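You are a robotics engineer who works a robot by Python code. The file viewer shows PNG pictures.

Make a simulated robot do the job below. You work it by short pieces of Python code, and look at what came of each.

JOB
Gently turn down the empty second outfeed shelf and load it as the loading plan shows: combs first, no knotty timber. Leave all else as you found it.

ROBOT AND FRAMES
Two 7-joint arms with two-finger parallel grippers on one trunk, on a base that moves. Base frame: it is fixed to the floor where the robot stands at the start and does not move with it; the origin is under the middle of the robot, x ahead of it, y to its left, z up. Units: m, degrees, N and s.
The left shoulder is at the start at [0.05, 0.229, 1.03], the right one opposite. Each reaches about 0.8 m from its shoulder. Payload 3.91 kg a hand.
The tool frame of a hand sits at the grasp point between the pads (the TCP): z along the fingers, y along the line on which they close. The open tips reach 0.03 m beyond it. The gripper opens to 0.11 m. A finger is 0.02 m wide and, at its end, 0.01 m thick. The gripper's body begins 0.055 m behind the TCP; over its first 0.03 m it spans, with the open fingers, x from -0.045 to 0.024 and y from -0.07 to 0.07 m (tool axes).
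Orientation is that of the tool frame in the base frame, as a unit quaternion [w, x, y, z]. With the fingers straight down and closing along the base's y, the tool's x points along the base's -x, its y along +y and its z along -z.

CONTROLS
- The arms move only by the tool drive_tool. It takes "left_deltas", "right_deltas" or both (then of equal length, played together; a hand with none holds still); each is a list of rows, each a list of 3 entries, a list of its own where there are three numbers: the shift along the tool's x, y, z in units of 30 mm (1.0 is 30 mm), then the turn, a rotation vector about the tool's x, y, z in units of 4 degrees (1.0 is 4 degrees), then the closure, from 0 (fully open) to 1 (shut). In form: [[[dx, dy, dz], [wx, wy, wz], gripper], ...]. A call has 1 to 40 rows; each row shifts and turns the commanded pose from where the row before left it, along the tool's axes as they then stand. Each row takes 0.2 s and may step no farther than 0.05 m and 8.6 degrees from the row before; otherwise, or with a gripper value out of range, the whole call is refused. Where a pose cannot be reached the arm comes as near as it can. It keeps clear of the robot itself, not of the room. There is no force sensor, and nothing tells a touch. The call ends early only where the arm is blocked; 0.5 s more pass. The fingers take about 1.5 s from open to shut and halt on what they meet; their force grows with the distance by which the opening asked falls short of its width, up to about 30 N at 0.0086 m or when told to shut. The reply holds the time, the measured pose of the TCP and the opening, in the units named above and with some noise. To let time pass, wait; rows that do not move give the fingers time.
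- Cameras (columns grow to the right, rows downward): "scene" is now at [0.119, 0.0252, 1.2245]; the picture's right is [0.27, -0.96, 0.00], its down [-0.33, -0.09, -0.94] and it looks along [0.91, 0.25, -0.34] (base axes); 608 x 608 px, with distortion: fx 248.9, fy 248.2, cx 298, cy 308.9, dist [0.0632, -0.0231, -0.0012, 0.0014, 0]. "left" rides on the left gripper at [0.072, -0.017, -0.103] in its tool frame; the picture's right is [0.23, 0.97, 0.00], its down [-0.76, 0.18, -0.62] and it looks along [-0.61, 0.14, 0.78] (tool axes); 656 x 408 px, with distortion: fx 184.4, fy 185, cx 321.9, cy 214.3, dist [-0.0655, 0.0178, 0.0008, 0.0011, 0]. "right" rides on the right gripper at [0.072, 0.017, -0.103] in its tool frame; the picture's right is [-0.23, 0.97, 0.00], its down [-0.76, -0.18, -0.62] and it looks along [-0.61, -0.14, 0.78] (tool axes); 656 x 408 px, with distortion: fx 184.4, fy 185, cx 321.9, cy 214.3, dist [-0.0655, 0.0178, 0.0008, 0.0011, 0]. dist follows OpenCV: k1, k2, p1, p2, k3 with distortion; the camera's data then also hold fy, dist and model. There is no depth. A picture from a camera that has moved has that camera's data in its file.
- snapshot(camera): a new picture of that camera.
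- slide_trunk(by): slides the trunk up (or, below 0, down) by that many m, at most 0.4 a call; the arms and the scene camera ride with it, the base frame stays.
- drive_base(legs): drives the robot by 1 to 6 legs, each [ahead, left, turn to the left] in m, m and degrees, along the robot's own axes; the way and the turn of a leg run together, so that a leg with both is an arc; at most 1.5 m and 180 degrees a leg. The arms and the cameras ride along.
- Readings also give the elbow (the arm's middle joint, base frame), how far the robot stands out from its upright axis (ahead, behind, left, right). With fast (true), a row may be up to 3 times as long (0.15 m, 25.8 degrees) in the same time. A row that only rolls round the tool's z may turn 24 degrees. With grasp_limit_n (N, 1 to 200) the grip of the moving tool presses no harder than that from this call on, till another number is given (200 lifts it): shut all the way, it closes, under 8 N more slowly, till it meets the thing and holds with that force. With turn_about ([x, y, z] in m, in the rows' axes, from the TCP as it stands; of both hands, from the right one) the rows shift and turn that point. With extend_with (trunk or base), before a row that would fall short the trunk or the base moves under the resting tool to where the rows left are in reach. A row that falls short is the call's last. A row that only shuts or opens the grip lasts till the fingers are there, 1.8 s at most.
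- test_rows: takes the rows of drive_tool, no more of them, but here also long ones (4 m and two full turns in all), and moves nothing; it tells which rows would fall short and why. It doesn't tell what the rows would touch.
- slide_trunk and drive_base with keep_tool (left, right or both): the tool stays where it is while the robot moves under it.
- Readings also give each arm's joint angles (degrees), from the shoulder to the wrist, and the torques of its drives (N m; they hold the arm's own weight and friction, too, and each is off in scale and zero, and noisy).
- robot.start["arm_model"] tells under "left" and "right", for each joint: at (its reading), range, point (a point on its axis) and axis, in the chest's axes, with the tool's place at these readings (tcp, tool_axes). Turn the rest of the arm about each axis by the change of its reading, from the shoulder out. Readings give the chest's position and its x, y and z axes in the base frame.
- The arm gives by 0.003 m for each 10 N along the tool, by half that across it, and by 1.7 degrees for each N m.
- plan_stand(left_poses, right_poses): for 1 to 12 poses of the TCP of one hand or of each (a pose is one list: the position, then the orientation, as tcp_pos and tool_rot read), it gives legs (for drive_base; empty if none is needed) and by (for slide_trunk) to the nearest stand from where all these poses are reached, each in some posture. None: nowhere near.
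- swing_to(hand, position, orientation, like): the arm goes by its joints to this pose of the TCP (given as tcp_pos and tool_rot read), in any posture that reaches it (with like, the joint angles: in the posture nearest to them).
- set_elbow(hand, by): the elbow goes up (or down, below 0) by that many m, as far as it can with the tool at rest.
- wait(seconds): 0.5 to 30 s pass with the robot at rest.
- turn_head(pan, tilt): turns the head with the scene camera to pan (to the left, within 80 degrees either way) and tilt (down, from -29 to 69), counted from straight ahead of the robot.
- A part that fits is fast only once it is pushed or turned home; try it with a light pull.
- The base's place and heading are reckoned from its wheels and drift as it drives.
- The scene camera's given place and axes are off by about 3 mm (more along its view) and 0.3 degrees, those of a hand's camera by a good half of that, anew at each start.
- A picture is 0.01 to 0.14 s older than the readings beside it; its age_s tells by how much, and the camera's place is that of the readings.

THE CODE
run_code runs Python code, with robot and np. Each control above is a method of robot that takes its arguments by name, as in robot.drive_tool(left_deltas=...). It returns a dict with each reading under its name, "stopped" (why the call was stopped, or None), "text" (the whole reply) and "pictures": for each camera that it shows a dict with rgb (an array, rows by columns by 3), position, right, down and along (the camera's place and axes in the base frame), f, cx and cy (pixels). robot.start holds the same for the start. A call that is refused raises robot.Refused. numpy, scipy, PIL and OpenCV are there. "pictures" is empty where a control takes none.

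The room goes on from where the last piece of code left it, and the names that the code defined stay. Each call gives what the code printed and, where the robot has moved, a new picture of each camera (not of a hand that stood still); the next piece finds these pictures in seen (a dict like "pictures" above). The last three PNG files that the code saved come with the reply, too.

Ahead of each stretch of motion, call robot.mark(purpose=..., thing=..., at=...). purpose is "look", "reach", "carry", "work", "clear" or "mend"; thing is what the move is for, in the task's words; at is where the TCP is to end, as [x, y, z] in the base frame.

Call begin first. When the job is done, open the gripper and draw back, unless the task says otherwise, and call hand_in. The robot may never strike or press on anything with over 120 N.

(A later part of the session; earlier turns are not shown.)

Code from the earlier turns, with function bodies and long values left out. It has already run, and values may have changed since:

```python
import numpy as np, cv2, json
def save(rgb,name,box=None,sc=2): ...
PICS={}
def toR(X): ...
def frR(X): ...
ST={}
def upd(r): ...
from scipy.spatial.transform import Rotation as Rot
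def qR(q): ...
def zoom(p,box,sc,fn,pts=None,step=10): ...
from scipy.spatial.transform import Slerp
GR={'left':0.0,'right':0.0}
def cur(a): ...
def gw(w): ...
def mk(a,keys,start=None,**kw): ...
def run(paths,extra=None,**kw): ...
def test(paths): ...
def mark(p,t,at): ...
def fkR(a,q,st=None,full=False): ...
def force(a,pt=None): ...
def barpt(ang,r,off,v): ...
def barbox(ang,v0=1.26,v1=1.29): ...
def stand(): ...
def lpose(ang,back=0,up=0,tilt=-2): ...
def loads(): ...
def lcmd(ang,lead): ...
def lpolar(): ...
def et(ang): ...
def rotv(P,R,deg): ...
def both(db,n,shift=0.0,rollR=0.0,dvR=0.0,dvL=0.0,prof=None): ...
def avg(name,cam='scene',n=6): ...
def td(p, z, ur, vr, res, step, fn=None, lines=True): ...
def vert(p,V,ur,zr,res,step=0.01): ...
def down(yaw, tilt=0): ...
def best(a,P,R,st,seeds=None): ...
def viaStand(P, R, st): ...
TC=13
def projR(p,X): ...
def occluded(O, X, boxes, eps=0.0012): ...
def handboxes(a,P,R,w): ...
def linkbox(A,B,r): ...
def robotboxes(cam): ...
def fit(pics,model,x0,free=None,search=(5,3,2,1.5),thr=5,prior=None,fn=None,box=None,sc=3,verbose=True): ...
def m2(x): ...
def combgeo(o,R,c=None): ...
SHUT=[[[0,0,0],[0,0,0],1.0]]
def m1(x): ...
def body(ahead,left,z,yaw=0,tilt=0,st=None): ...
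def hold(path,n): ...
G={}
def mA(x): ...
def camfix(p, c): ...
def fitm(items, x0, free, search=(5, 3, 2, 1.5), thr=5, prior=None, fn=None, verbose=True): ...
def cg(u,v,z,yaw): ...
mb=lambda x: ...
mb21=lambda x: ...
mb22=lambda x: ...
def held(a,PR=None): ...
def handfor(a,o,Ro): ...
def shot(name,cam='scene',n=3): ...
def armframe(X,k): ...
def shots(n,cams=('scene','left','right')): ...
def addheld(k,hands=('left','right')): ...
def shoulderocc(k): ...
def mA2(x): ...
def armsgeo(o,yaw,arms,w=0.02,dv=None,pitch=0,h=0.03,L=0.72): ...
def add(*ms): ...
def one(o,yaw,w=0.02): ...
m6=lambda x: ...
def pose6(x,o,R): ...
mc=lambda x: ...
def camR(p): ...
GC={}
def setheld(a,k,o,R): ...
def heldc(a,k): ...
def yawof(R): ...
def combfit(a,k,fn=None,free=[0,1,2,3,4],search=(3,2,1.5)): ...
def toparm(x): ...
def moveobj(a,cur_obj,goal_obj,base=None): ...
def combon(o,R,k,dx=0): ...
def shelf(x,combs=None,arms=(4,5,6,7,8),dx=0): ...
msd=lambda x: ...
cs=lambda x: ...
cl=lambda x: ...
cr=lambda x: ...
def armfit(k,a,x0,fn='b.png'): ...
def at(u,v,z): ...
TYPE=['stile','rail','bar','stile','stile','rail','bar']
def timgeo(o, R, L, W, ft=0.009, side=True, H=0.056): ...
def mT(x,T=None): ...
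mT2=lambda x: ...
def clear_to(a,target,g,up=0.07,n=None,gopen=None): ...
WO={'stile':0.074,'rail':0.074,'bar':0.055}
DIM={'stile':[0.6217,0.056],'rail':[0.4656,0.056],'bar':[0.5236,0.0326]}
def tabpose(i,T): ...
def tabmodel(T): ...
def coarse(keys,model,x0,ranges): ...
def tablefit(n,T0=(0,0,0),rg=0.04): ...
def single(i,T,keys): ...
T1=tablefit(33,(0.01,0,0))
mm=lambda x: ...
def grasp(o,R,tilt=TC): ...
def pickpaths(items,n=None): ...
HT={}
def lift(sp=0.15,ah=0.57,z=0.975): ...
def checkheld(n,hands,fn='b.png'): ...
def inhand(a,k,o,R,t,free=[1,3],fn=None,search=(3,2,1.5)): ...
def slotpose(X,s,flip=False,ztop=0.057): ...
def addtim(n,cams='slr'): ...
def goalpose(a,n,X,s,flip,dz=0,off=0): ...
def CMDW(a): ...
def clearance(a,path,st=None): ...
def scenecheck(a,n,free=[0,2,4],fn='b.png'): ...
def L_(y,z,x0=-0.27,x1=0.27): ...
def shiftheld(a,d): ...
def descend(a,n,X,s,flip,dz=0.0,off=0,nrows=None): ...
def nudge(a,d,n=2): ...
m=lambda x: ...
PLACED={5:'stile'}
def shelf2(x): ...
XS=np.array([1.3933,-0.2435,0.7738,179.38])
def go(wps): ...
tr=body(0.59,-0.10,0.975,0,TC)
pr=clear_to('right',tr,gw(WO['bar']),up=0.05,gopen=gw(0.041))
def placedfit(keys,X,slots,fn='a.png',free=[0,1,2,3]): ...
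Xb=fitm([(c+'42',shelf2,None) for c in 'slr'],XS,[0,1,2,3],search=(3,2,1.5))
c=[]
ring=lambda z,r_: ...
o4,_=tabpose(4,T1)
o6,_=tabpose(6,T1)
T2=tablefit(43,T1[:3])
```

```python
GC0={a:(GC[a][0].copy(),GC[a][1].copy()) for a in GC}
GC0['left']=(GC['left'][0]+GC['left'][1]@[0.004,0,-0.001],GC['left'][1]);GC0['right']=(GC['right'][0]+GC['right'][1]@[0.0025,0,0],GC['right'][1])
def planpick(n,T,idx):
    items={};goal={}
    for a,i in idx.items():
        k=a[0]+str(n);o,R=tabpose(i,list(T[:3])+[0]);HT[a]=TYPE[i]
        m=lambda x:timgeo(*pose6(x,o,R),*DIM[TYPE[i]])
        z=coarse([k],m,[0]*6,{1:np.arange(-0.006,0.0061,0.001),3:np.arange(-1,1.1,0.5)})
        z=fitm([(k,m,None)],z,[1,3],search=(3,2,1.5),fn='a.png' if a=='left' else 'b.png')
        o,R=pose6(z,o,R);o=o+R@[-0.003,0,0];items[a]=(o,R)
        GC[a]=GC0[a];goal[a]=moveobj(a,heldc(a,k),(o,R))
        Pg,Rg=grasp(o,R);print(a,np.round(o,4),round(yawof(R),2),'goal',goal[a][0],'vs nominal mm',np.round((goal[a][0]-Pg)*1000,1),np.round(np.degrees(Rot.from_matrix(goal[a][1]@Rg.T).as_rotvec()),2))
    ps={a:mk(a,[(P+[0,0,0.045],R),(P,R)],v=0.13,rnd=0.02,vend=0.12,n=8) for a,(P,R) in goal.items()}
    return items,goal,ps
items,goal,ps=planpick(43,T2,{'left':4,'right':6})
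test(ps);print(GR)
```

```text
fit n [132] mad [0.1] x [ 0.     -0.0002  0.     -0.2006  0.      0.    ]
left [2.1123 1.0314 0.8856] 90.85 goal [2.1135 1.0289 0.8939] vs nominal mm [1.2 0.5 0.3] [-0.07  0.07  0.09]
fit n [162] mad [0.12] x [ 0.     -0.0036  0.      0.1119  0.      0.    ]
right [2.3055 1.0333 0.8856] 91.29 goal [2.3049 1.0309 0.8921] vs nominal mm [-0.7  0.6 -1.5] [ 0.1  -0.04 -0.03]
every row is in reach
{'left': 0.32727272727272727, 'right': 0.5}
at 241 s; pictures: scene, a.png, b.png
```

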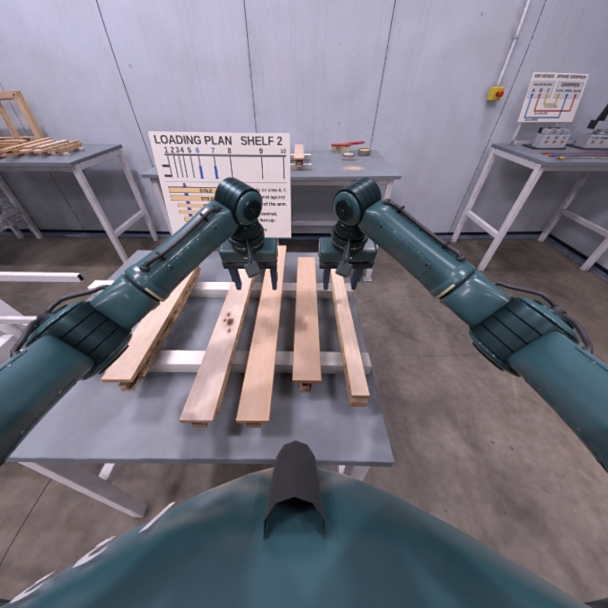

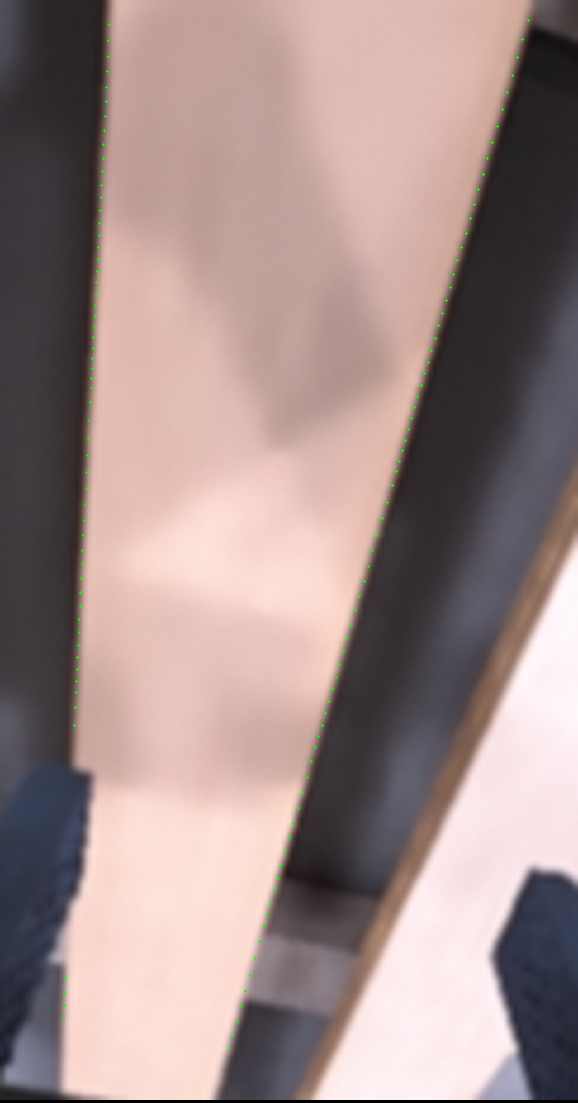

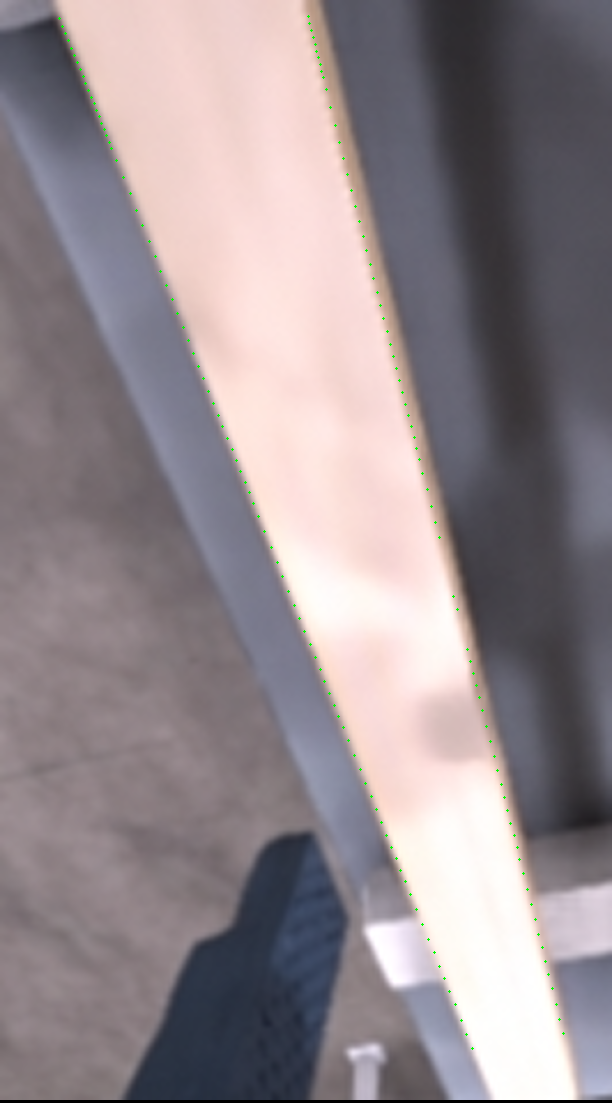

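```python
mark('reach','second stile and second bar',goal['left'][0])
r=run(ps,extra={'left':SHUT,'right':SHUT});loads()
shots(44)
def record(n,items):
    for a in items:
        k=a[0]+str(n)
        o,R=inhand(a,k,*items[a],HT[a],fn='a.png' if a=='left' else 'b.png')
        setheld(a,k,o,R);P,Rh=PICS[k]['hands'][a];G[a]=(Rh.T@(o-P),Rh.T@R)
        print(a,o,round(yawof(R),2),'G',G[a][0],'GC diff mm',np.round(GC0[a][1].T@(GC[a][0]-GC0[a][0])*1000,1),np.round(np.degrees(Rot.from_matrix(GC0[a][1].T@GC[a][1]).as_rotvec()),2))
record(44,items)
```

```text
left rows 9 err mm [-1.9 -0.4 -0.3] deg [ 0.1 -0.  -0.2]
right rows 9 err mm [-2.6  1.1  1.1] deg [ 0.1 -0.2 -0.1]
t 244.3 stopped None | base R [2.2045 0.425 ] 92.0 | chest z 1.1496 out [0.639, 0.295, 0.331, 0.37]
  left R [2.1115 1.0286 0.8936] w 0.0554 q [64.1, 8.1, -54.2, 62.3, 43.2, -92.7, 39.2] elb [1.9365 0.7478 1.0263]
  right R [2.3023 1.0321 0.8932] w 0.0328 q [63.0, 15.3, -54.7, 67.9, 46.0, -92.8, 39.7] elb [2.4907 0.7604 1.0237]
   R [-0.6 -0.5 -0.3] 0.8  L [ 0.5  1.1 -3.4] 3.6 | tq [15.69, -1.05, 4.37, 3.22, -0.04, 0.15, -0.09] [14.85, -1.2, 4.17, 2.13, -0.02, 0.28, -0.04]
coarse [0.    0.001 0.    0.    0.    0.   ]
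fit n [132] mad [0.19] x [ 0.      0.001   0.     -0.2372  0.      0.    ]
left [2.1113 1.0314 0.8856] 90.61 G [-0.001   0.0002  0.0084] GC diff mm [-1.2  0.3 -0.9] [ 0.18  0.04 -0.14]
coarse [ 0.     0.001  0.    -0.5    0.     0.   ]
fit n [140] mad [0.15] x [ 0.      0.0014  0.     -0.175   0.      0.    ]
right [2.3041 1.0333 0.8856] 91.11 G [ 0.0006 -0.0018  0.0077] GC diff mm [-0.6 -0.   0.1] [-0.06 -0.01 -0.07]
at 244 s; pictures: scene, right, left, a.png, b.png
```

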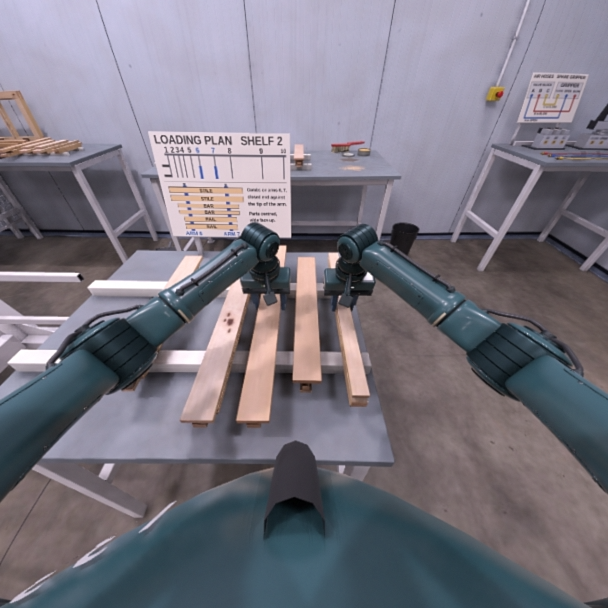

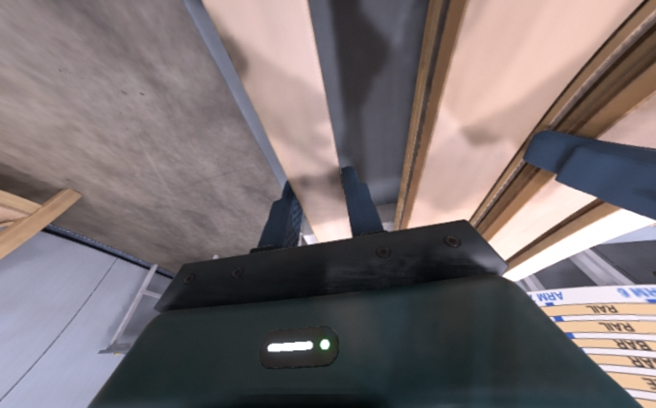

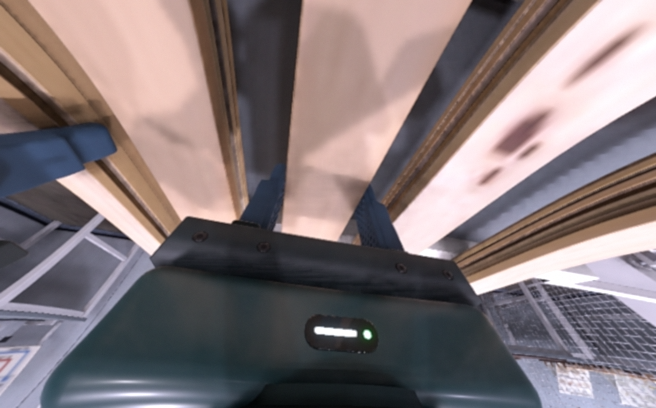

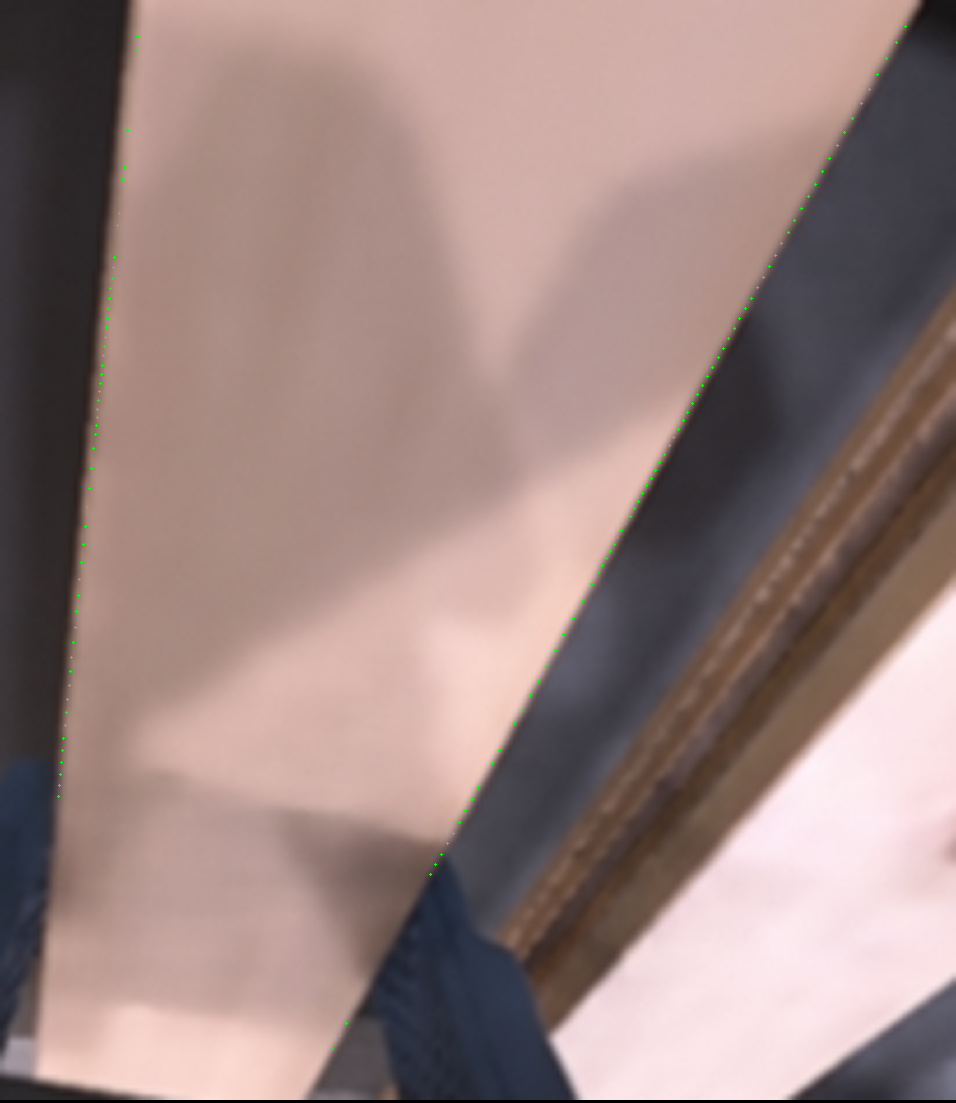

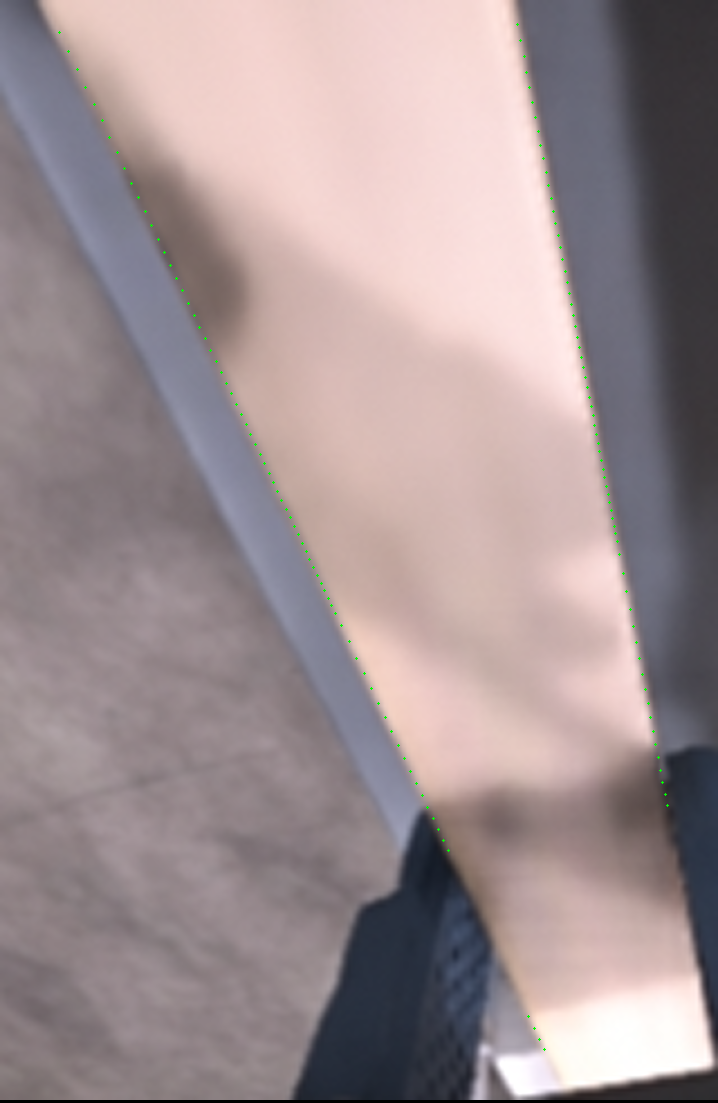

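```python
X0=np.array([1.39,-0.252,0.774,180.0])
o,R=slotpose(X0,6);Pg,Rg=grasp(o,R)
for h in (125,130,135,140,145):
    for v in(-0.19,-0.22):
        st=(1.785,v,h,1.149)
        q=best('left',Pg,Rg,st,[[65,22,-48,82,51,-106,41]]);q2=best('left',Pg+[0,0,0.09],Rg,st,[[65,22,-48,82,51,-106,41]])
        print('L',h,v,q,q2, None if q is None else np.round(fkR('left',q,st,True)[2][3],3))
o,R=slotpose(X0,3,True);P,Rg=grasp(o,R)
for h in (195,200,205,210,215):
    st=(1.785,-0.21,h,1.149)
    q=best('right',P,Rg,st,[ST['right_joint angles']]);print('R',h,q)
mark('carry','second stile to its slot in the combs',Pg)
r=run(lift());loads();HOLD=['left','right'];ONTAB=[1,3,5]
shots(45);out=checkheld(45,['left','right'])
```

```text
L 125 -0.19 None [58, 80, -45, 17, 88, -91, -100] None
L 125 -0.22 [49, 70, -37, 9, 87, -82, -103] [45, 83, -39, 29, 95, -89, -91] [ 1.277 -0.394  1.084]
L 130 -0.19 None [73, 70, -45, 10, 73, -92, -102] None
L 130 -0.22 None [58, 71, -28, 25, 70, -94, -92] None
L 135 -0.19 None None None
L 135 -0.22 None [74, 61, -38, 14, 64, -93, -96] None
L 140 -0.19 None None None
L 140 -0.22 None None None
L 145 -0.19 None None None
L 145 -0.22 None None None
R 195 None
R 200 [70, -5, -63, 31, 64, -76, -39]
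R 205 [67, 6, -62, 45, 63, -79, -32]
R 210 [64, 15, -61, 55, 63, -80, -27]
R 215 [61, 24, -59, 64, 64, -81, -23]
left rows 11 err mm [-1.8  1.3 -2. ] deg [-0.1 -0.   0.1]
right rows 11 err mm [-1.6  0.6  0.9] deg [-0.1 -0.2  0.2]
t 247.6 stopped None | base R [2.2045 0.425 ] 92.0 | chest z 1.1484 out [0.603, 0.295, 0.406, 0.408]
  left R [2.0329 0.9907 0.973 ] w 0.0554 q [65.0, 22.0, -47.5, 82.4, 50.2, -106.5, 41.2] elb [1.8617 0.7315 1.0366]
  right R [2.3329 1.0005 0.9759] w 0.0328 q [66.9, 22.5, -50.6, 82.2, 52.5, -105.2, 42.4] elb [2.5263 0.7619 1.0464]
   R [-0.1 -0.9  4.1] 4.2  L [ 0.2 -0.1  6.3] 6.3 | tq [17.36, -0.09, 5.81, 3.29, -0.16, 0.2, -0.07] [18.65, -0.19, 6.83, 3.39, -0.22, 0.37, 0.09]
left hand cam: dy dz mm [ 0.2402 -0.4717] yaw pitch [0.2133 0.4716]
left with scene: d mm [3.7503 0.244  1.1144] yaw pitch [ 0.1819 -0.5544]
right hand cam: dy dz mm [-0.5907 -1.6373] yaw pitch [-0.3439  1.4619]
right with scene: d mm [ 4.6107 -0.5022 -0.4044] yaw pitch [-0.2428  0.1089]
at 248 s; pictures: scene, right, left, b.png, c.png
```

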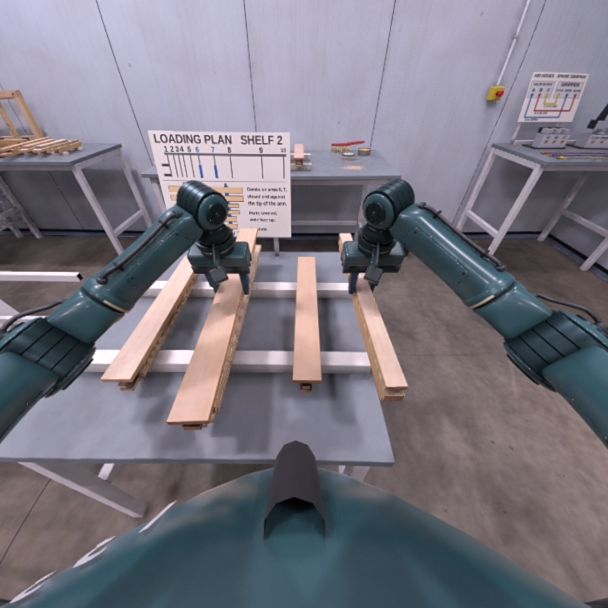

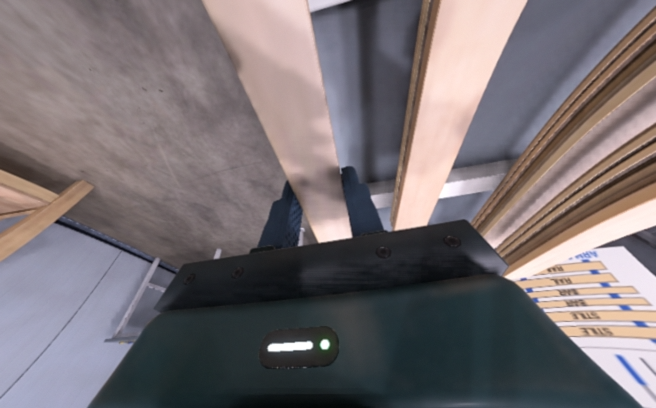

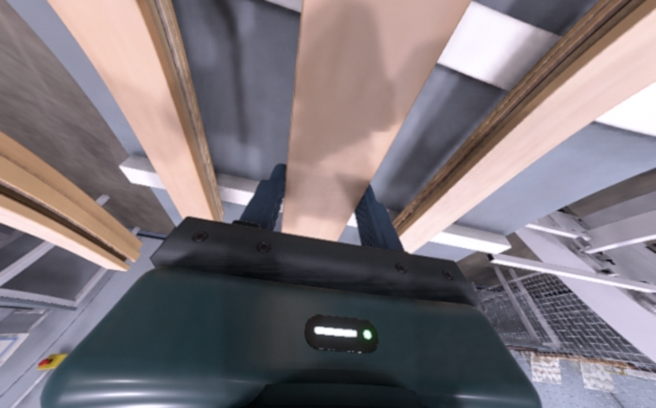

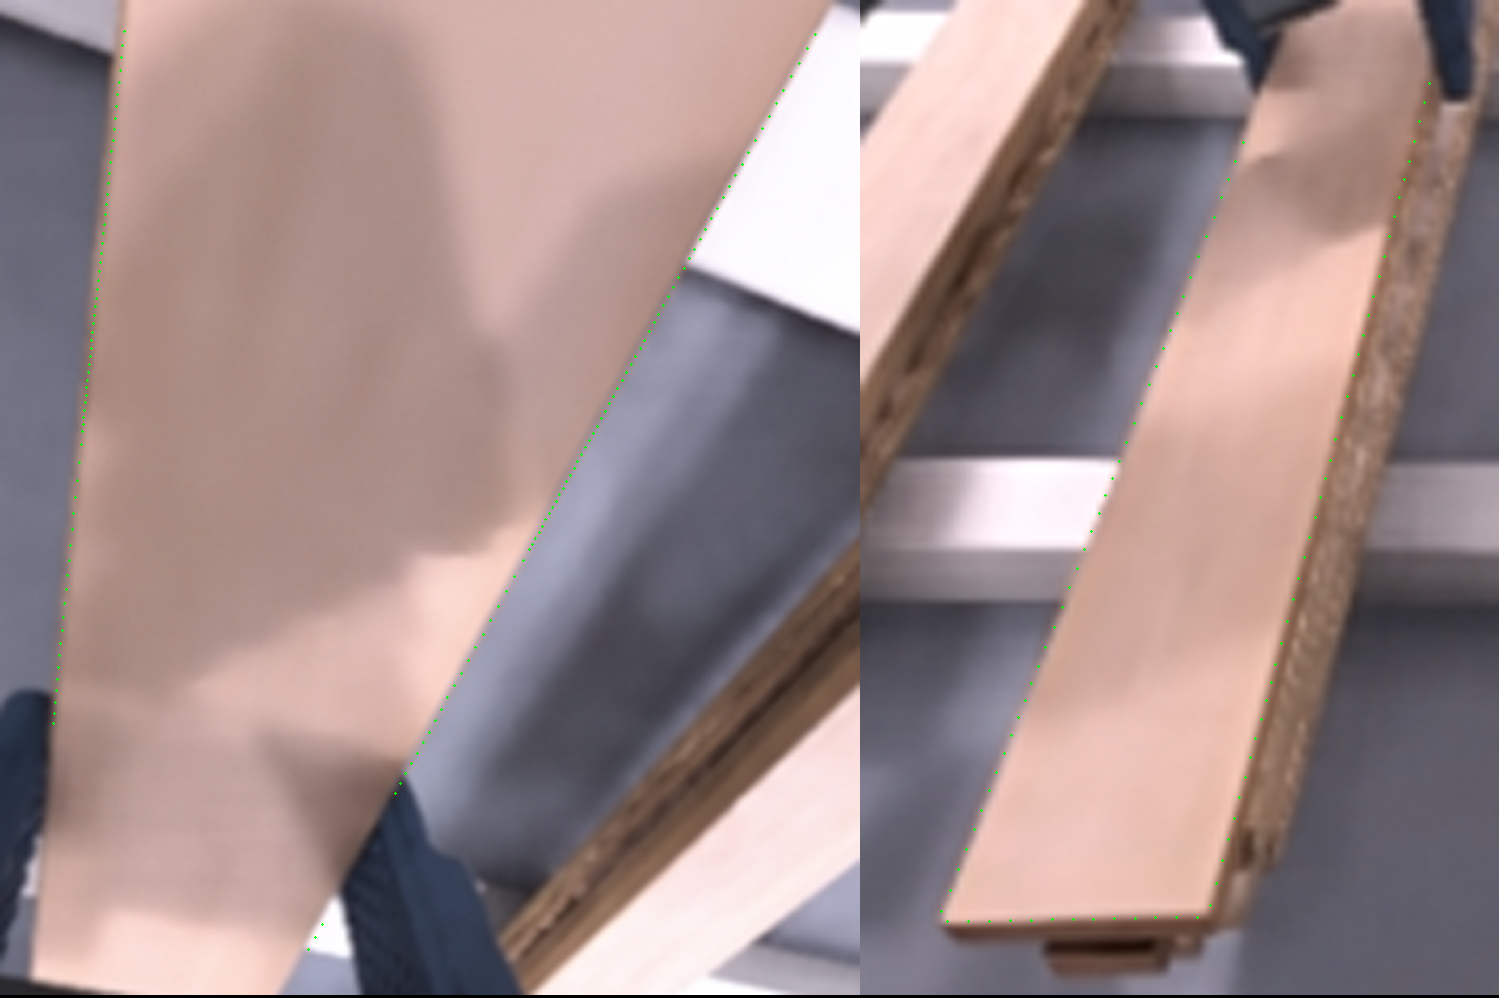

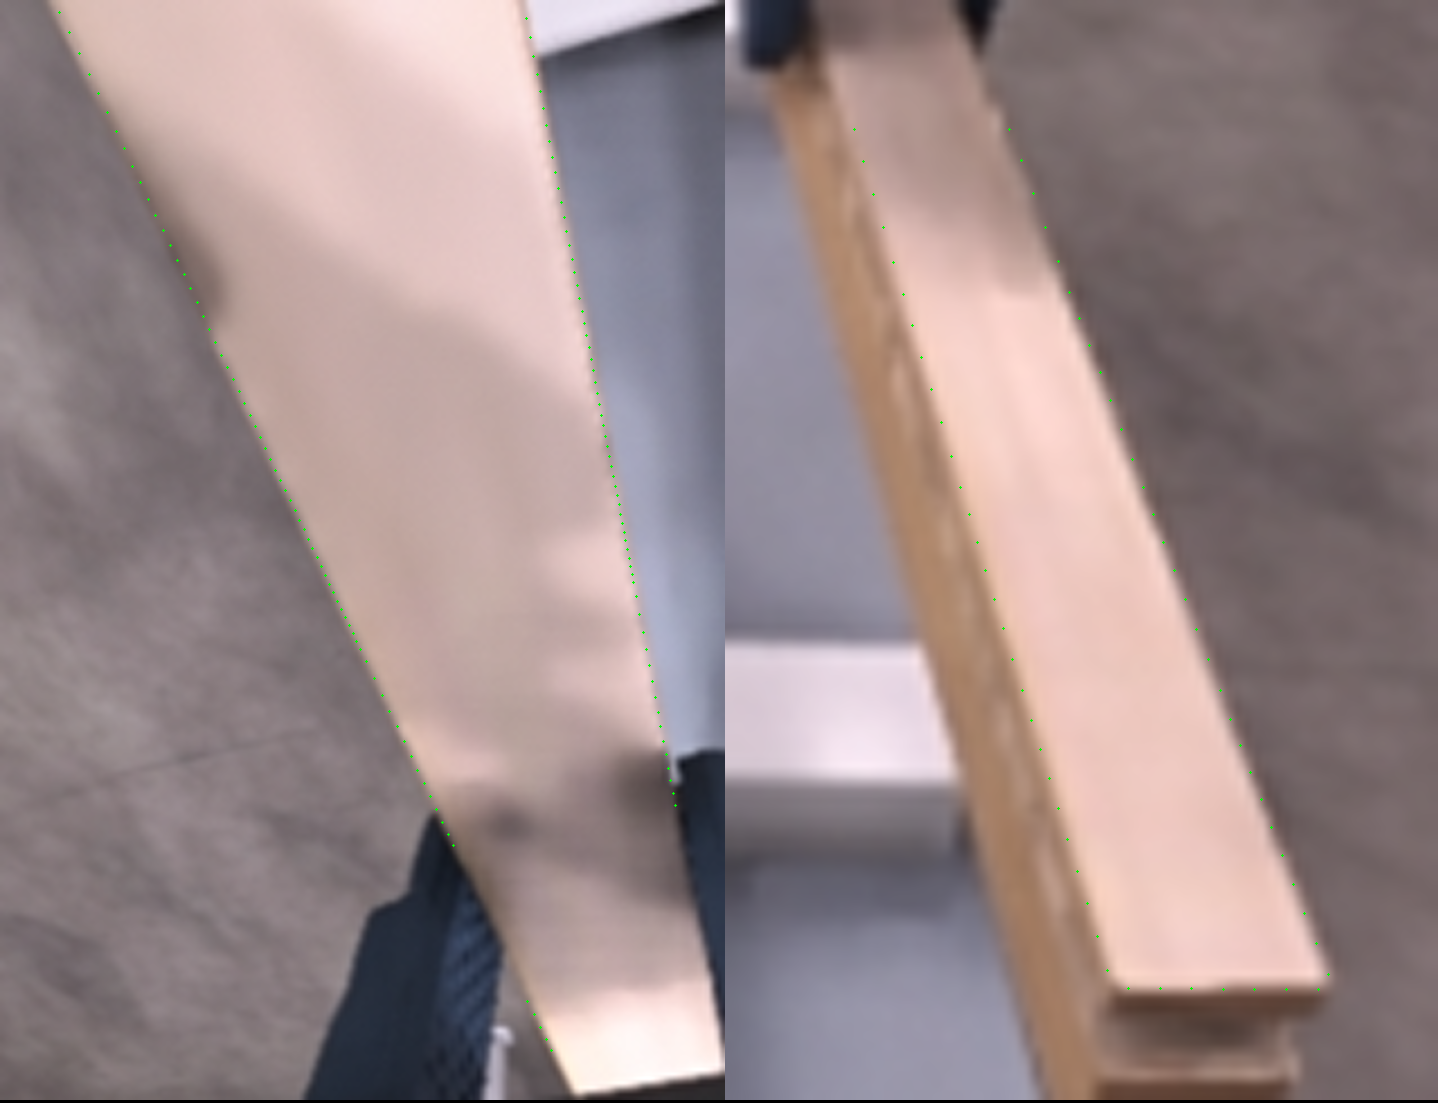

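```python
X0=np.array([1.388,-0.256,0.774,180.3])
o,R=slotpose(X0,6);Pg,Rg=grasp(o,R)
for h in (110,115,120,125):
    for u,v in((1.772,-0.245),(1.785,-0.235),(1.78,-0.255)):
        st=(u,v,h,1.149)
        q=best('left',Pg,Rg,st,[[50,70,-40,50,85,-90,-80]]);q2=best('left',Pg+[0,0,0.09],Rg,st,[[50,70,-40,50,85,-90,-80]])
        print('L',h,u,v,q,q2)
```

```text
L 110 1.772 -0.245 [128, 110, -128, 32, 97, -80, -96] [65, 108, -99, 41, 134, -76, -95]
L 110 1.785 -0.235 None [70, 103, -104, 28, 135, -81, -100]
L 110 1.78 -0.255 [141, 109, -129, 28, 87, -83, -97] [64, 106, -98, 38, 134, -77, -95]
L 115 1.772 -0.245 [48, 93, -106, 34, 157, -66, -103] [51, 103, -85, 43, 135, -75, -93]
L 115 1.785 -0.235 [4, 82, -41, 15, 137, -77, -105] [50, 98, -84, 31, 136, -79, -97]
L 115 1.78 -0.255 [31, 90, -87, 30, 156, -68, -103] [45, 101, -80, 40, 136, -76, -93]
L 120 1.772 -0.245 [14, 88, -52, 35, 136, -69, -96] [31, 98, -61, 43, 130, -76, -90]
L 120 1.785 -0.235 [26, 79, -39, 17, 112, -79, -100] [27, 93, -49, 32, 123, -81, -93]
L 120 1.78 -0.255 [14, 84, -40, 30, 124, -73, -94] [28, 96, -53, 40, 126, -78, -89]
L 125 1.772 -0.245 [24, 79, -34, 33, 106, -76, -90] [29, 89, -36, 42, 108, -83, -84]
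L 125 1.785 -0.235 [46, 71, -38, 13, 90, -82, -100] [43, 82, -34, 31, 92, -89, -89]
L 125 1.78 -0.255 [33, 76, -36, 28, 99, -79, -91] [37, 85, -35, 38, 99, -86, -84]
at 248 s; pictures: none, as the robot has not moved
```

```python
upd(robot.turn_head(pan=55,tilt=38))
r=go([(1.768,-0.255,123)])
shots(46);addtim(46)
Xc=coarse(['s46','l46'],shelf2,X0,{0:np.arange(-0.024,0.025,0.004),1:np.arange(-0.024,0.025,0.004),3:[-0.8,0,0.8]});print(Xc)
for c in 'sl': fitm([(c+'46',shelf2,None)],Xc,[0,1,3],search=(4,3,2,1.5))
Xb=fitm([(c+'46',shelf2,None) for c in 'slr'],Xc,[0,1,2,3],search=(4,3,2,1.5),fn='a.png')
```

```text
t 255.3 stopped None | base R [ 1.7853 -0.2401] 122.1 | chest z 1.1493 out [0.604, 0.295, 0.405, 0.408]
  left R [1.3525 0.1663 0.9739] w 0.0554 q [65.0, 22.0, -47.5, 82.4, 50.2, -106.5, 41.2] elb [ 1.3346 -0.1405  1.036 ]
  right R [1.6073 0.3242 0.9758] w 0.0328 q [66.8, 22.6, -50.6, 82.3, 52.5, -105.2, 42.4] elb [1.8978 0.2134 1.0477]
[  1.388  -0.26    0.774 180.3  ]
fit n [218] mad [0.41] x [  1.3879  -0.2607   0.774  180.0988]
fit n [140] mad [0.32] x [  1.3887  -0.2621   0.774  180.0901]
fit n [224, 139] mad [0.5, 0.38] x [  1.388   -0.2612   0.7748 180.1758]
at 255 s; pictures: scene, right, left, a.png
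```

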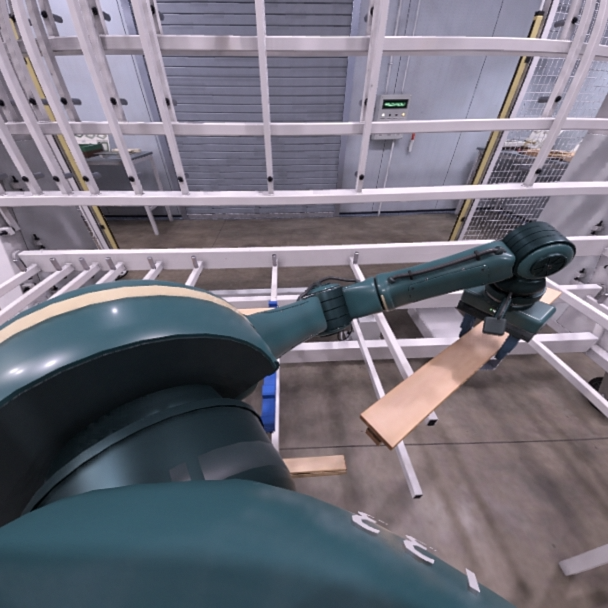

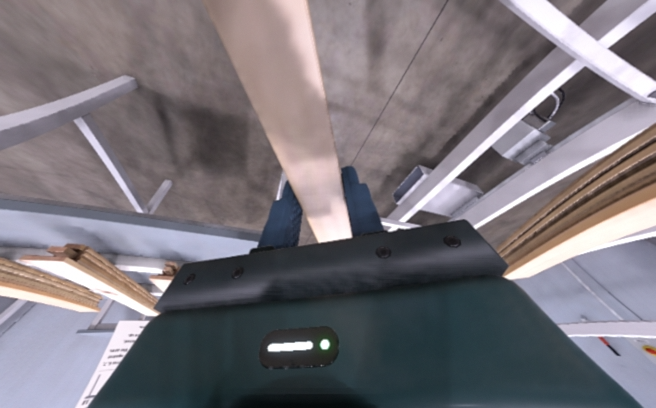

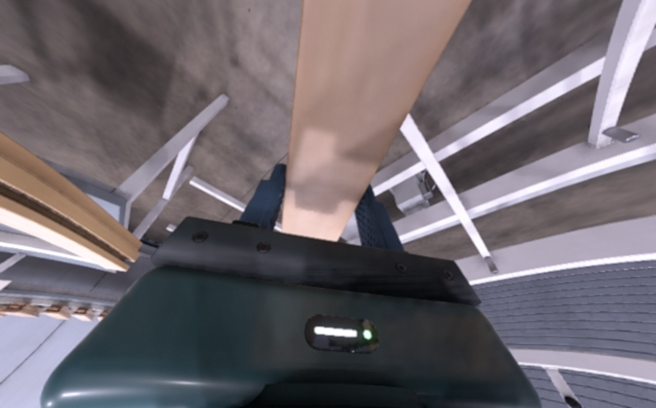

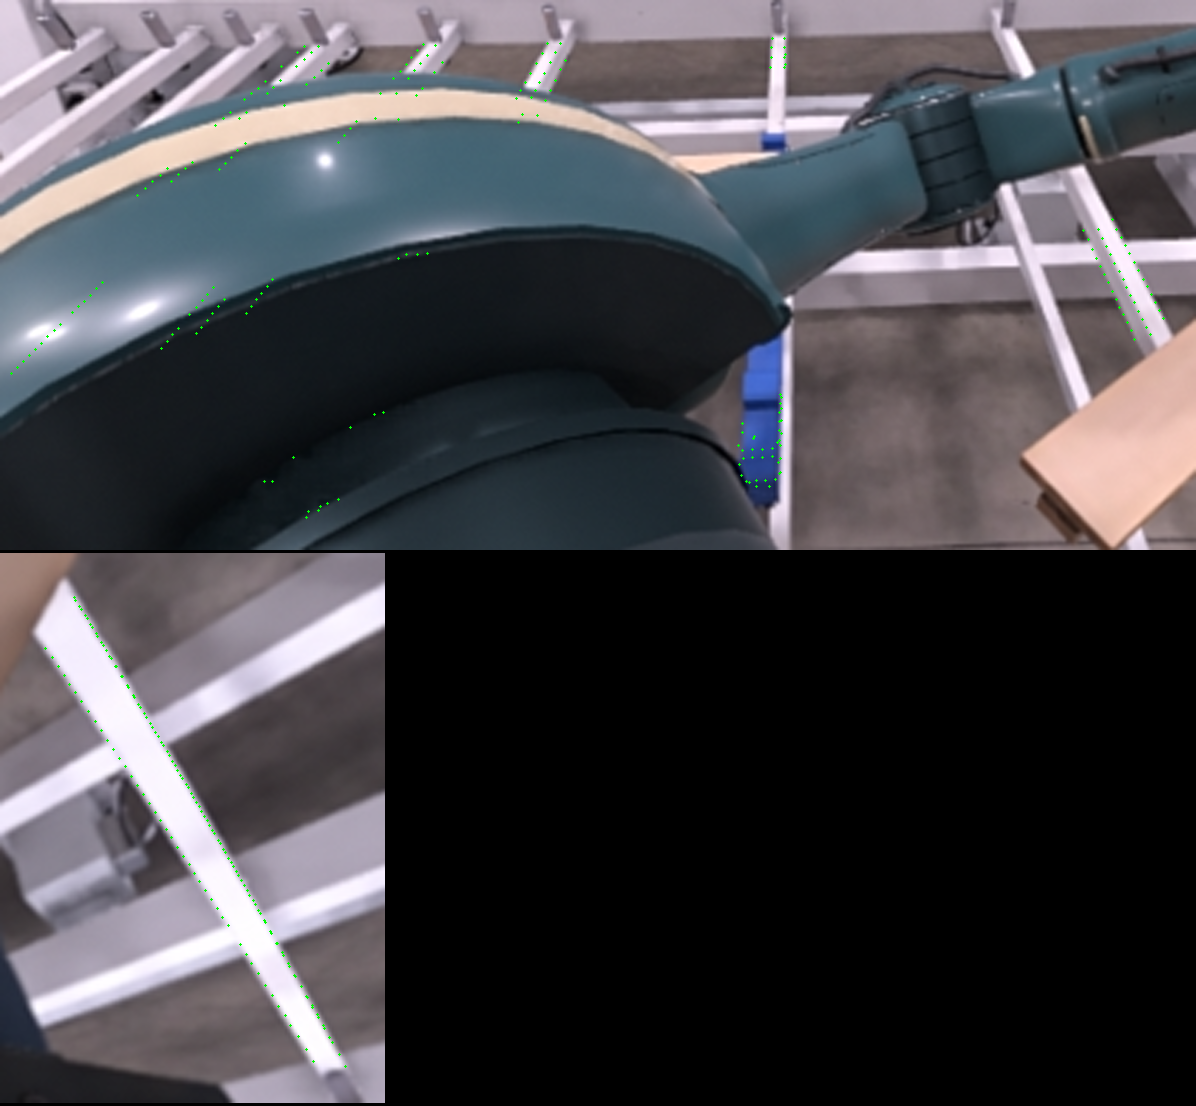

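```python
XS=Xb.copy();XS[2]=0.774
Ph,Rh=goalpose('left',46,XS,6,False,dz=0.085);print(Ph)
P0,R0=cur('left')
path=mk('left',[(P0+(Ph-P0)*[0.25,0.2,0.7],Slerp([0,1],Rot.from_matrix([R0,Rh]))(0.25).as_matrix()),(Ph,Rh)],v=0.22,w=30,acc=0.25,rnd=0.06)
print(len(path));clearance('left',path)
for du in (0,-0.004,-0.008):
    p2=mk('left',[(Ph+[du,0,-0.089],Rh)],start=(Ph,Rh),n=4)
    r=test({'left':path+p2[1:]})
clearance('left',path+mk('left',[(Ph+[0,0,-0.089],Rh)],start=(Ph,Rh),n=4)[1:])
```

```text
[ 0.9903 -0.4366  0.9261]
21
axis-to-timber [0.144 0.142 0.139 0.135 0.123 0.112 0.105 0.102 0.111 0.133 0.166 0.193 0.193 0.193 0.193 0.193 0.193 0.193 0.193 0.193 0.193] q end [ 27.  88. -33.  31. 107. -85. -91.] err 0.0
every row is in reach
every row is in reach
left hand would fall short: row 23 (row 23: the arm is stretched; short by 0.006 m and 0.0 degrees; the last pose is in reach with the trunk moved by -0.05 m; with extend_with the robot looks for a place from which the rows are in reach)
axis-to-timber [0.144 0.142 0.139 0.135 0.123 0.112 0.105 0.102 0.111 0.133 0.166 0.193 0.193 0.193 0.193 0.193 0.193 0.193 0.193 0.193 0.193 0.193 0.193 0.193
 0.193] q end [  38.   74.  -37.   13.   98.  -81. -101.] err 0.0
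at 255 s; pictures: scene
```

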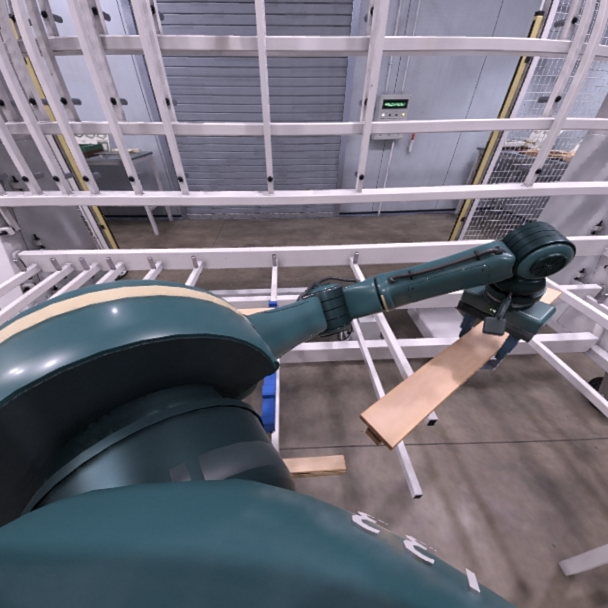

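```python
mark('carry','second stile to its slot in the combs',Ph-[0,0,0.085])
r=run({'left':path})
shots(47);addtim(47)
Xl=fitm([('l47',shelf2,None)],XS,[0,1,3],search=(4,3,2,1.5),fn='a.png')
Xs=fitm([('s47',shelf2,None)],XS,[0,1,3],search=(4,3,2,1.5))
o,R=heldc('left','l47');print(o,yawof(R),R[2])
print(slotpose(Xl,6)[0])
placedfit(['l47'],Xl,[5,4],free=[1,3],fn='b.png')
z=scenecheck('left',47,fn='c.png')
```

```text
left rows 20 err mm [ 0.8 -0.5 -0.3] deg [-0.   0.1  0.2]
t 260.3 stopped None | base R [ 1.7853 -0.2403] 122.1 | chest z 1.1506 out [0.602, 0.295, 0.851, 0.408]
  left R [ 0.991  -0.4371  0.9258] w 0.0554 q [36.1, 89.7, -48.4, 33.1, 113.2, -82.9, -90.4] elb [ 1.2937 -0.4646  1.1432]
  right R [1.6077 0.3238 0.9764] w 0.0328 q [66.7, 22.6, -50.6, 82.3, 52.5, -105.1, 42.4] elb [1.8969 0.2129 1.0477]
fit n [180] mad [0.48] x [  1.3883  -0.2611   0.774  179.9542]
fit n [269] mad [0.23] x [  1.3851  -0.2605   0.774  180.2162]
[ 0.9897 -0.4367  0.9168] 90.30109681703455 [-0.0045  0.0022  1.    ]
[ 0.9893 -0.4335  0.831 ]
slot 5 stile d along,across,up mm [ 0.  -3.8  0. ] yaw -2.09
slot 4 bar d along,across,up mm [ 0.  -0.9  0. ] yaw 0.07
scene: d mm [-1.3  0.  -0.3] yaw pitch [ 0.   -0.04]
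at 260 s; pictures: scene, left, a.png, b.png, c.png
```

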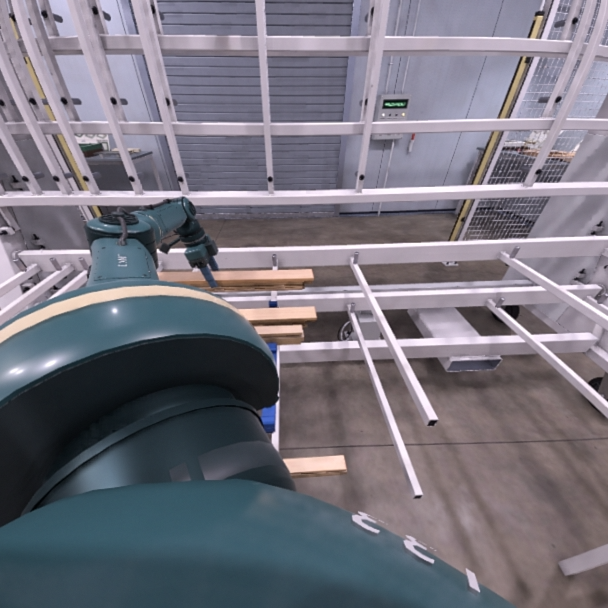

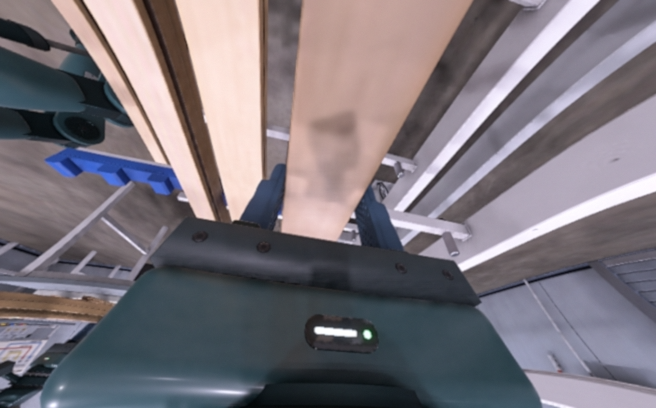

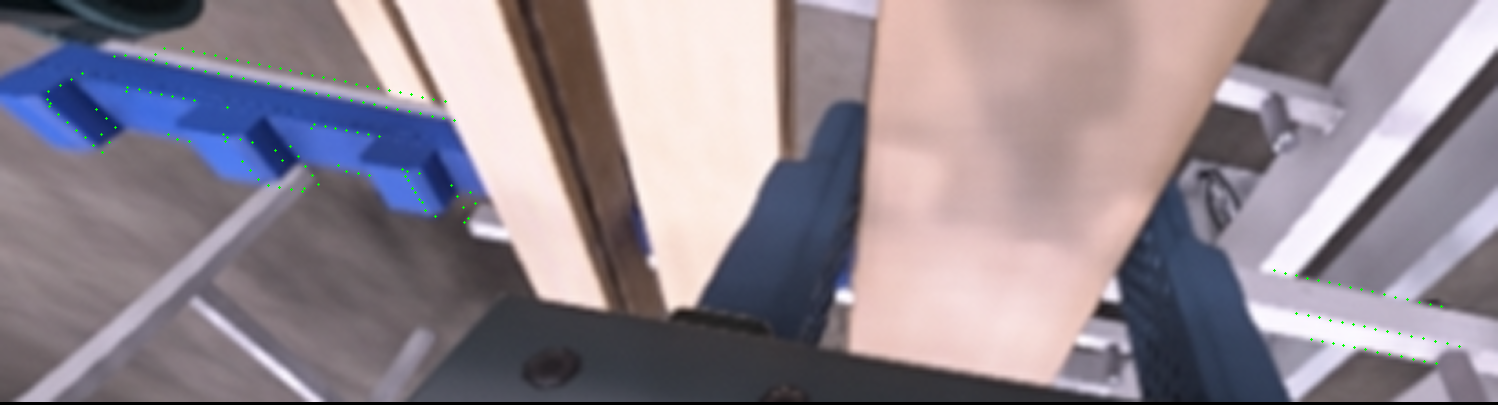

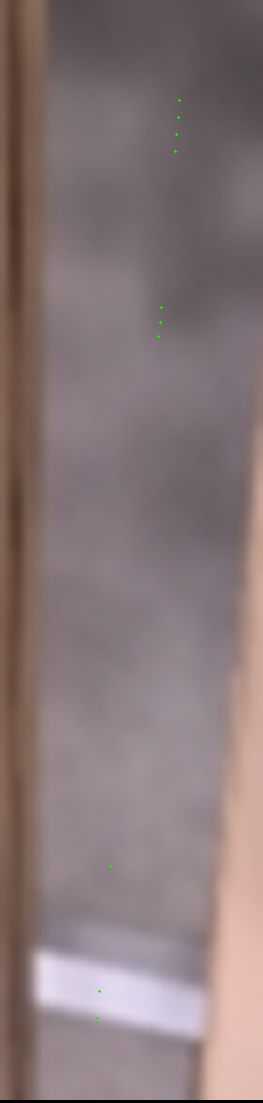

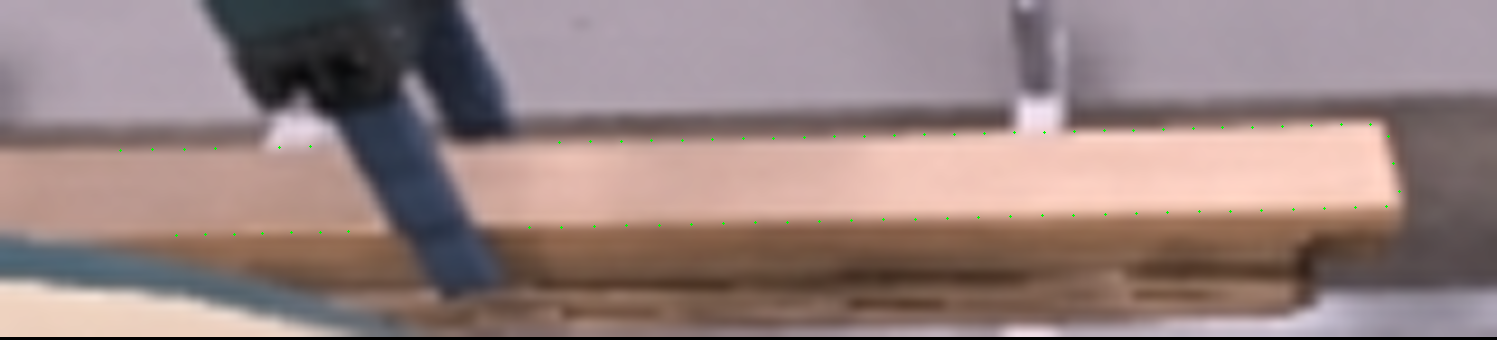

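```python
OFFS={5:0.002,4:0.0}
def shelf3(x):
    ms=[shelf(x)]
    for s,t in PLACED.items():
        o,R=slotpose(x,s);ms.append(timgeo(o+R@[0,OFFS.get(s,0),0],R,*DIM[t]))
    return add(*ms)
Xc=coarse(['l47'],shelf3,XS,{0:np.arange(-0.03,0.045,0.002),1:np.arange(-0.006,0.007,0.003),3:[-0.5,0,0.5]});print(Xc)
Xl=fitm([('l47',shelf2,None)],Xc,[0,1,3],search=(3,2,1.5))
Xl3=fitm([('l47',shelf3,None)],Xc,[0,1,3],search=(3,2,1.5),fn='a.png')
Xs=fitm([('s47',shelf3,None)],Xc,[0,1,3],search=(3,2,1.5),fn='b.png')
placedfit(['l47'],Xl,[5,4],free=[1,3],fn=None)
print(slotpose(Xl,6)[0],slotpose(Xl3,6)[0],slotpose(Xs,6)[0])
```

```text
[  1.41    -0.2612   0.774  179.6758]
fit n [227] mad [0.22] x [  1.4075  -0.261    0.774  179.9877]
fit n [517] mad [0.43] x [  1.4095  -0.2606   0.774  180.1595]
fit n [392] mad [0.23] x [  1.4045  -0.2605   0.774  180.1927]
slot 5 stile d along,across,up mm [0.  0.1 0. ] yaw 0.14
slot 4 bar d along,across,up mm [ 0.  -2.9  0. ] yaw 0.22
[ 1.0086 -0.4336  0.831 ] [ 1.0111 -0.4344  0.831 ] [ 1.0062 -0.4346  0.831 ]
at 260 s; pictures: a.png, b.png
```

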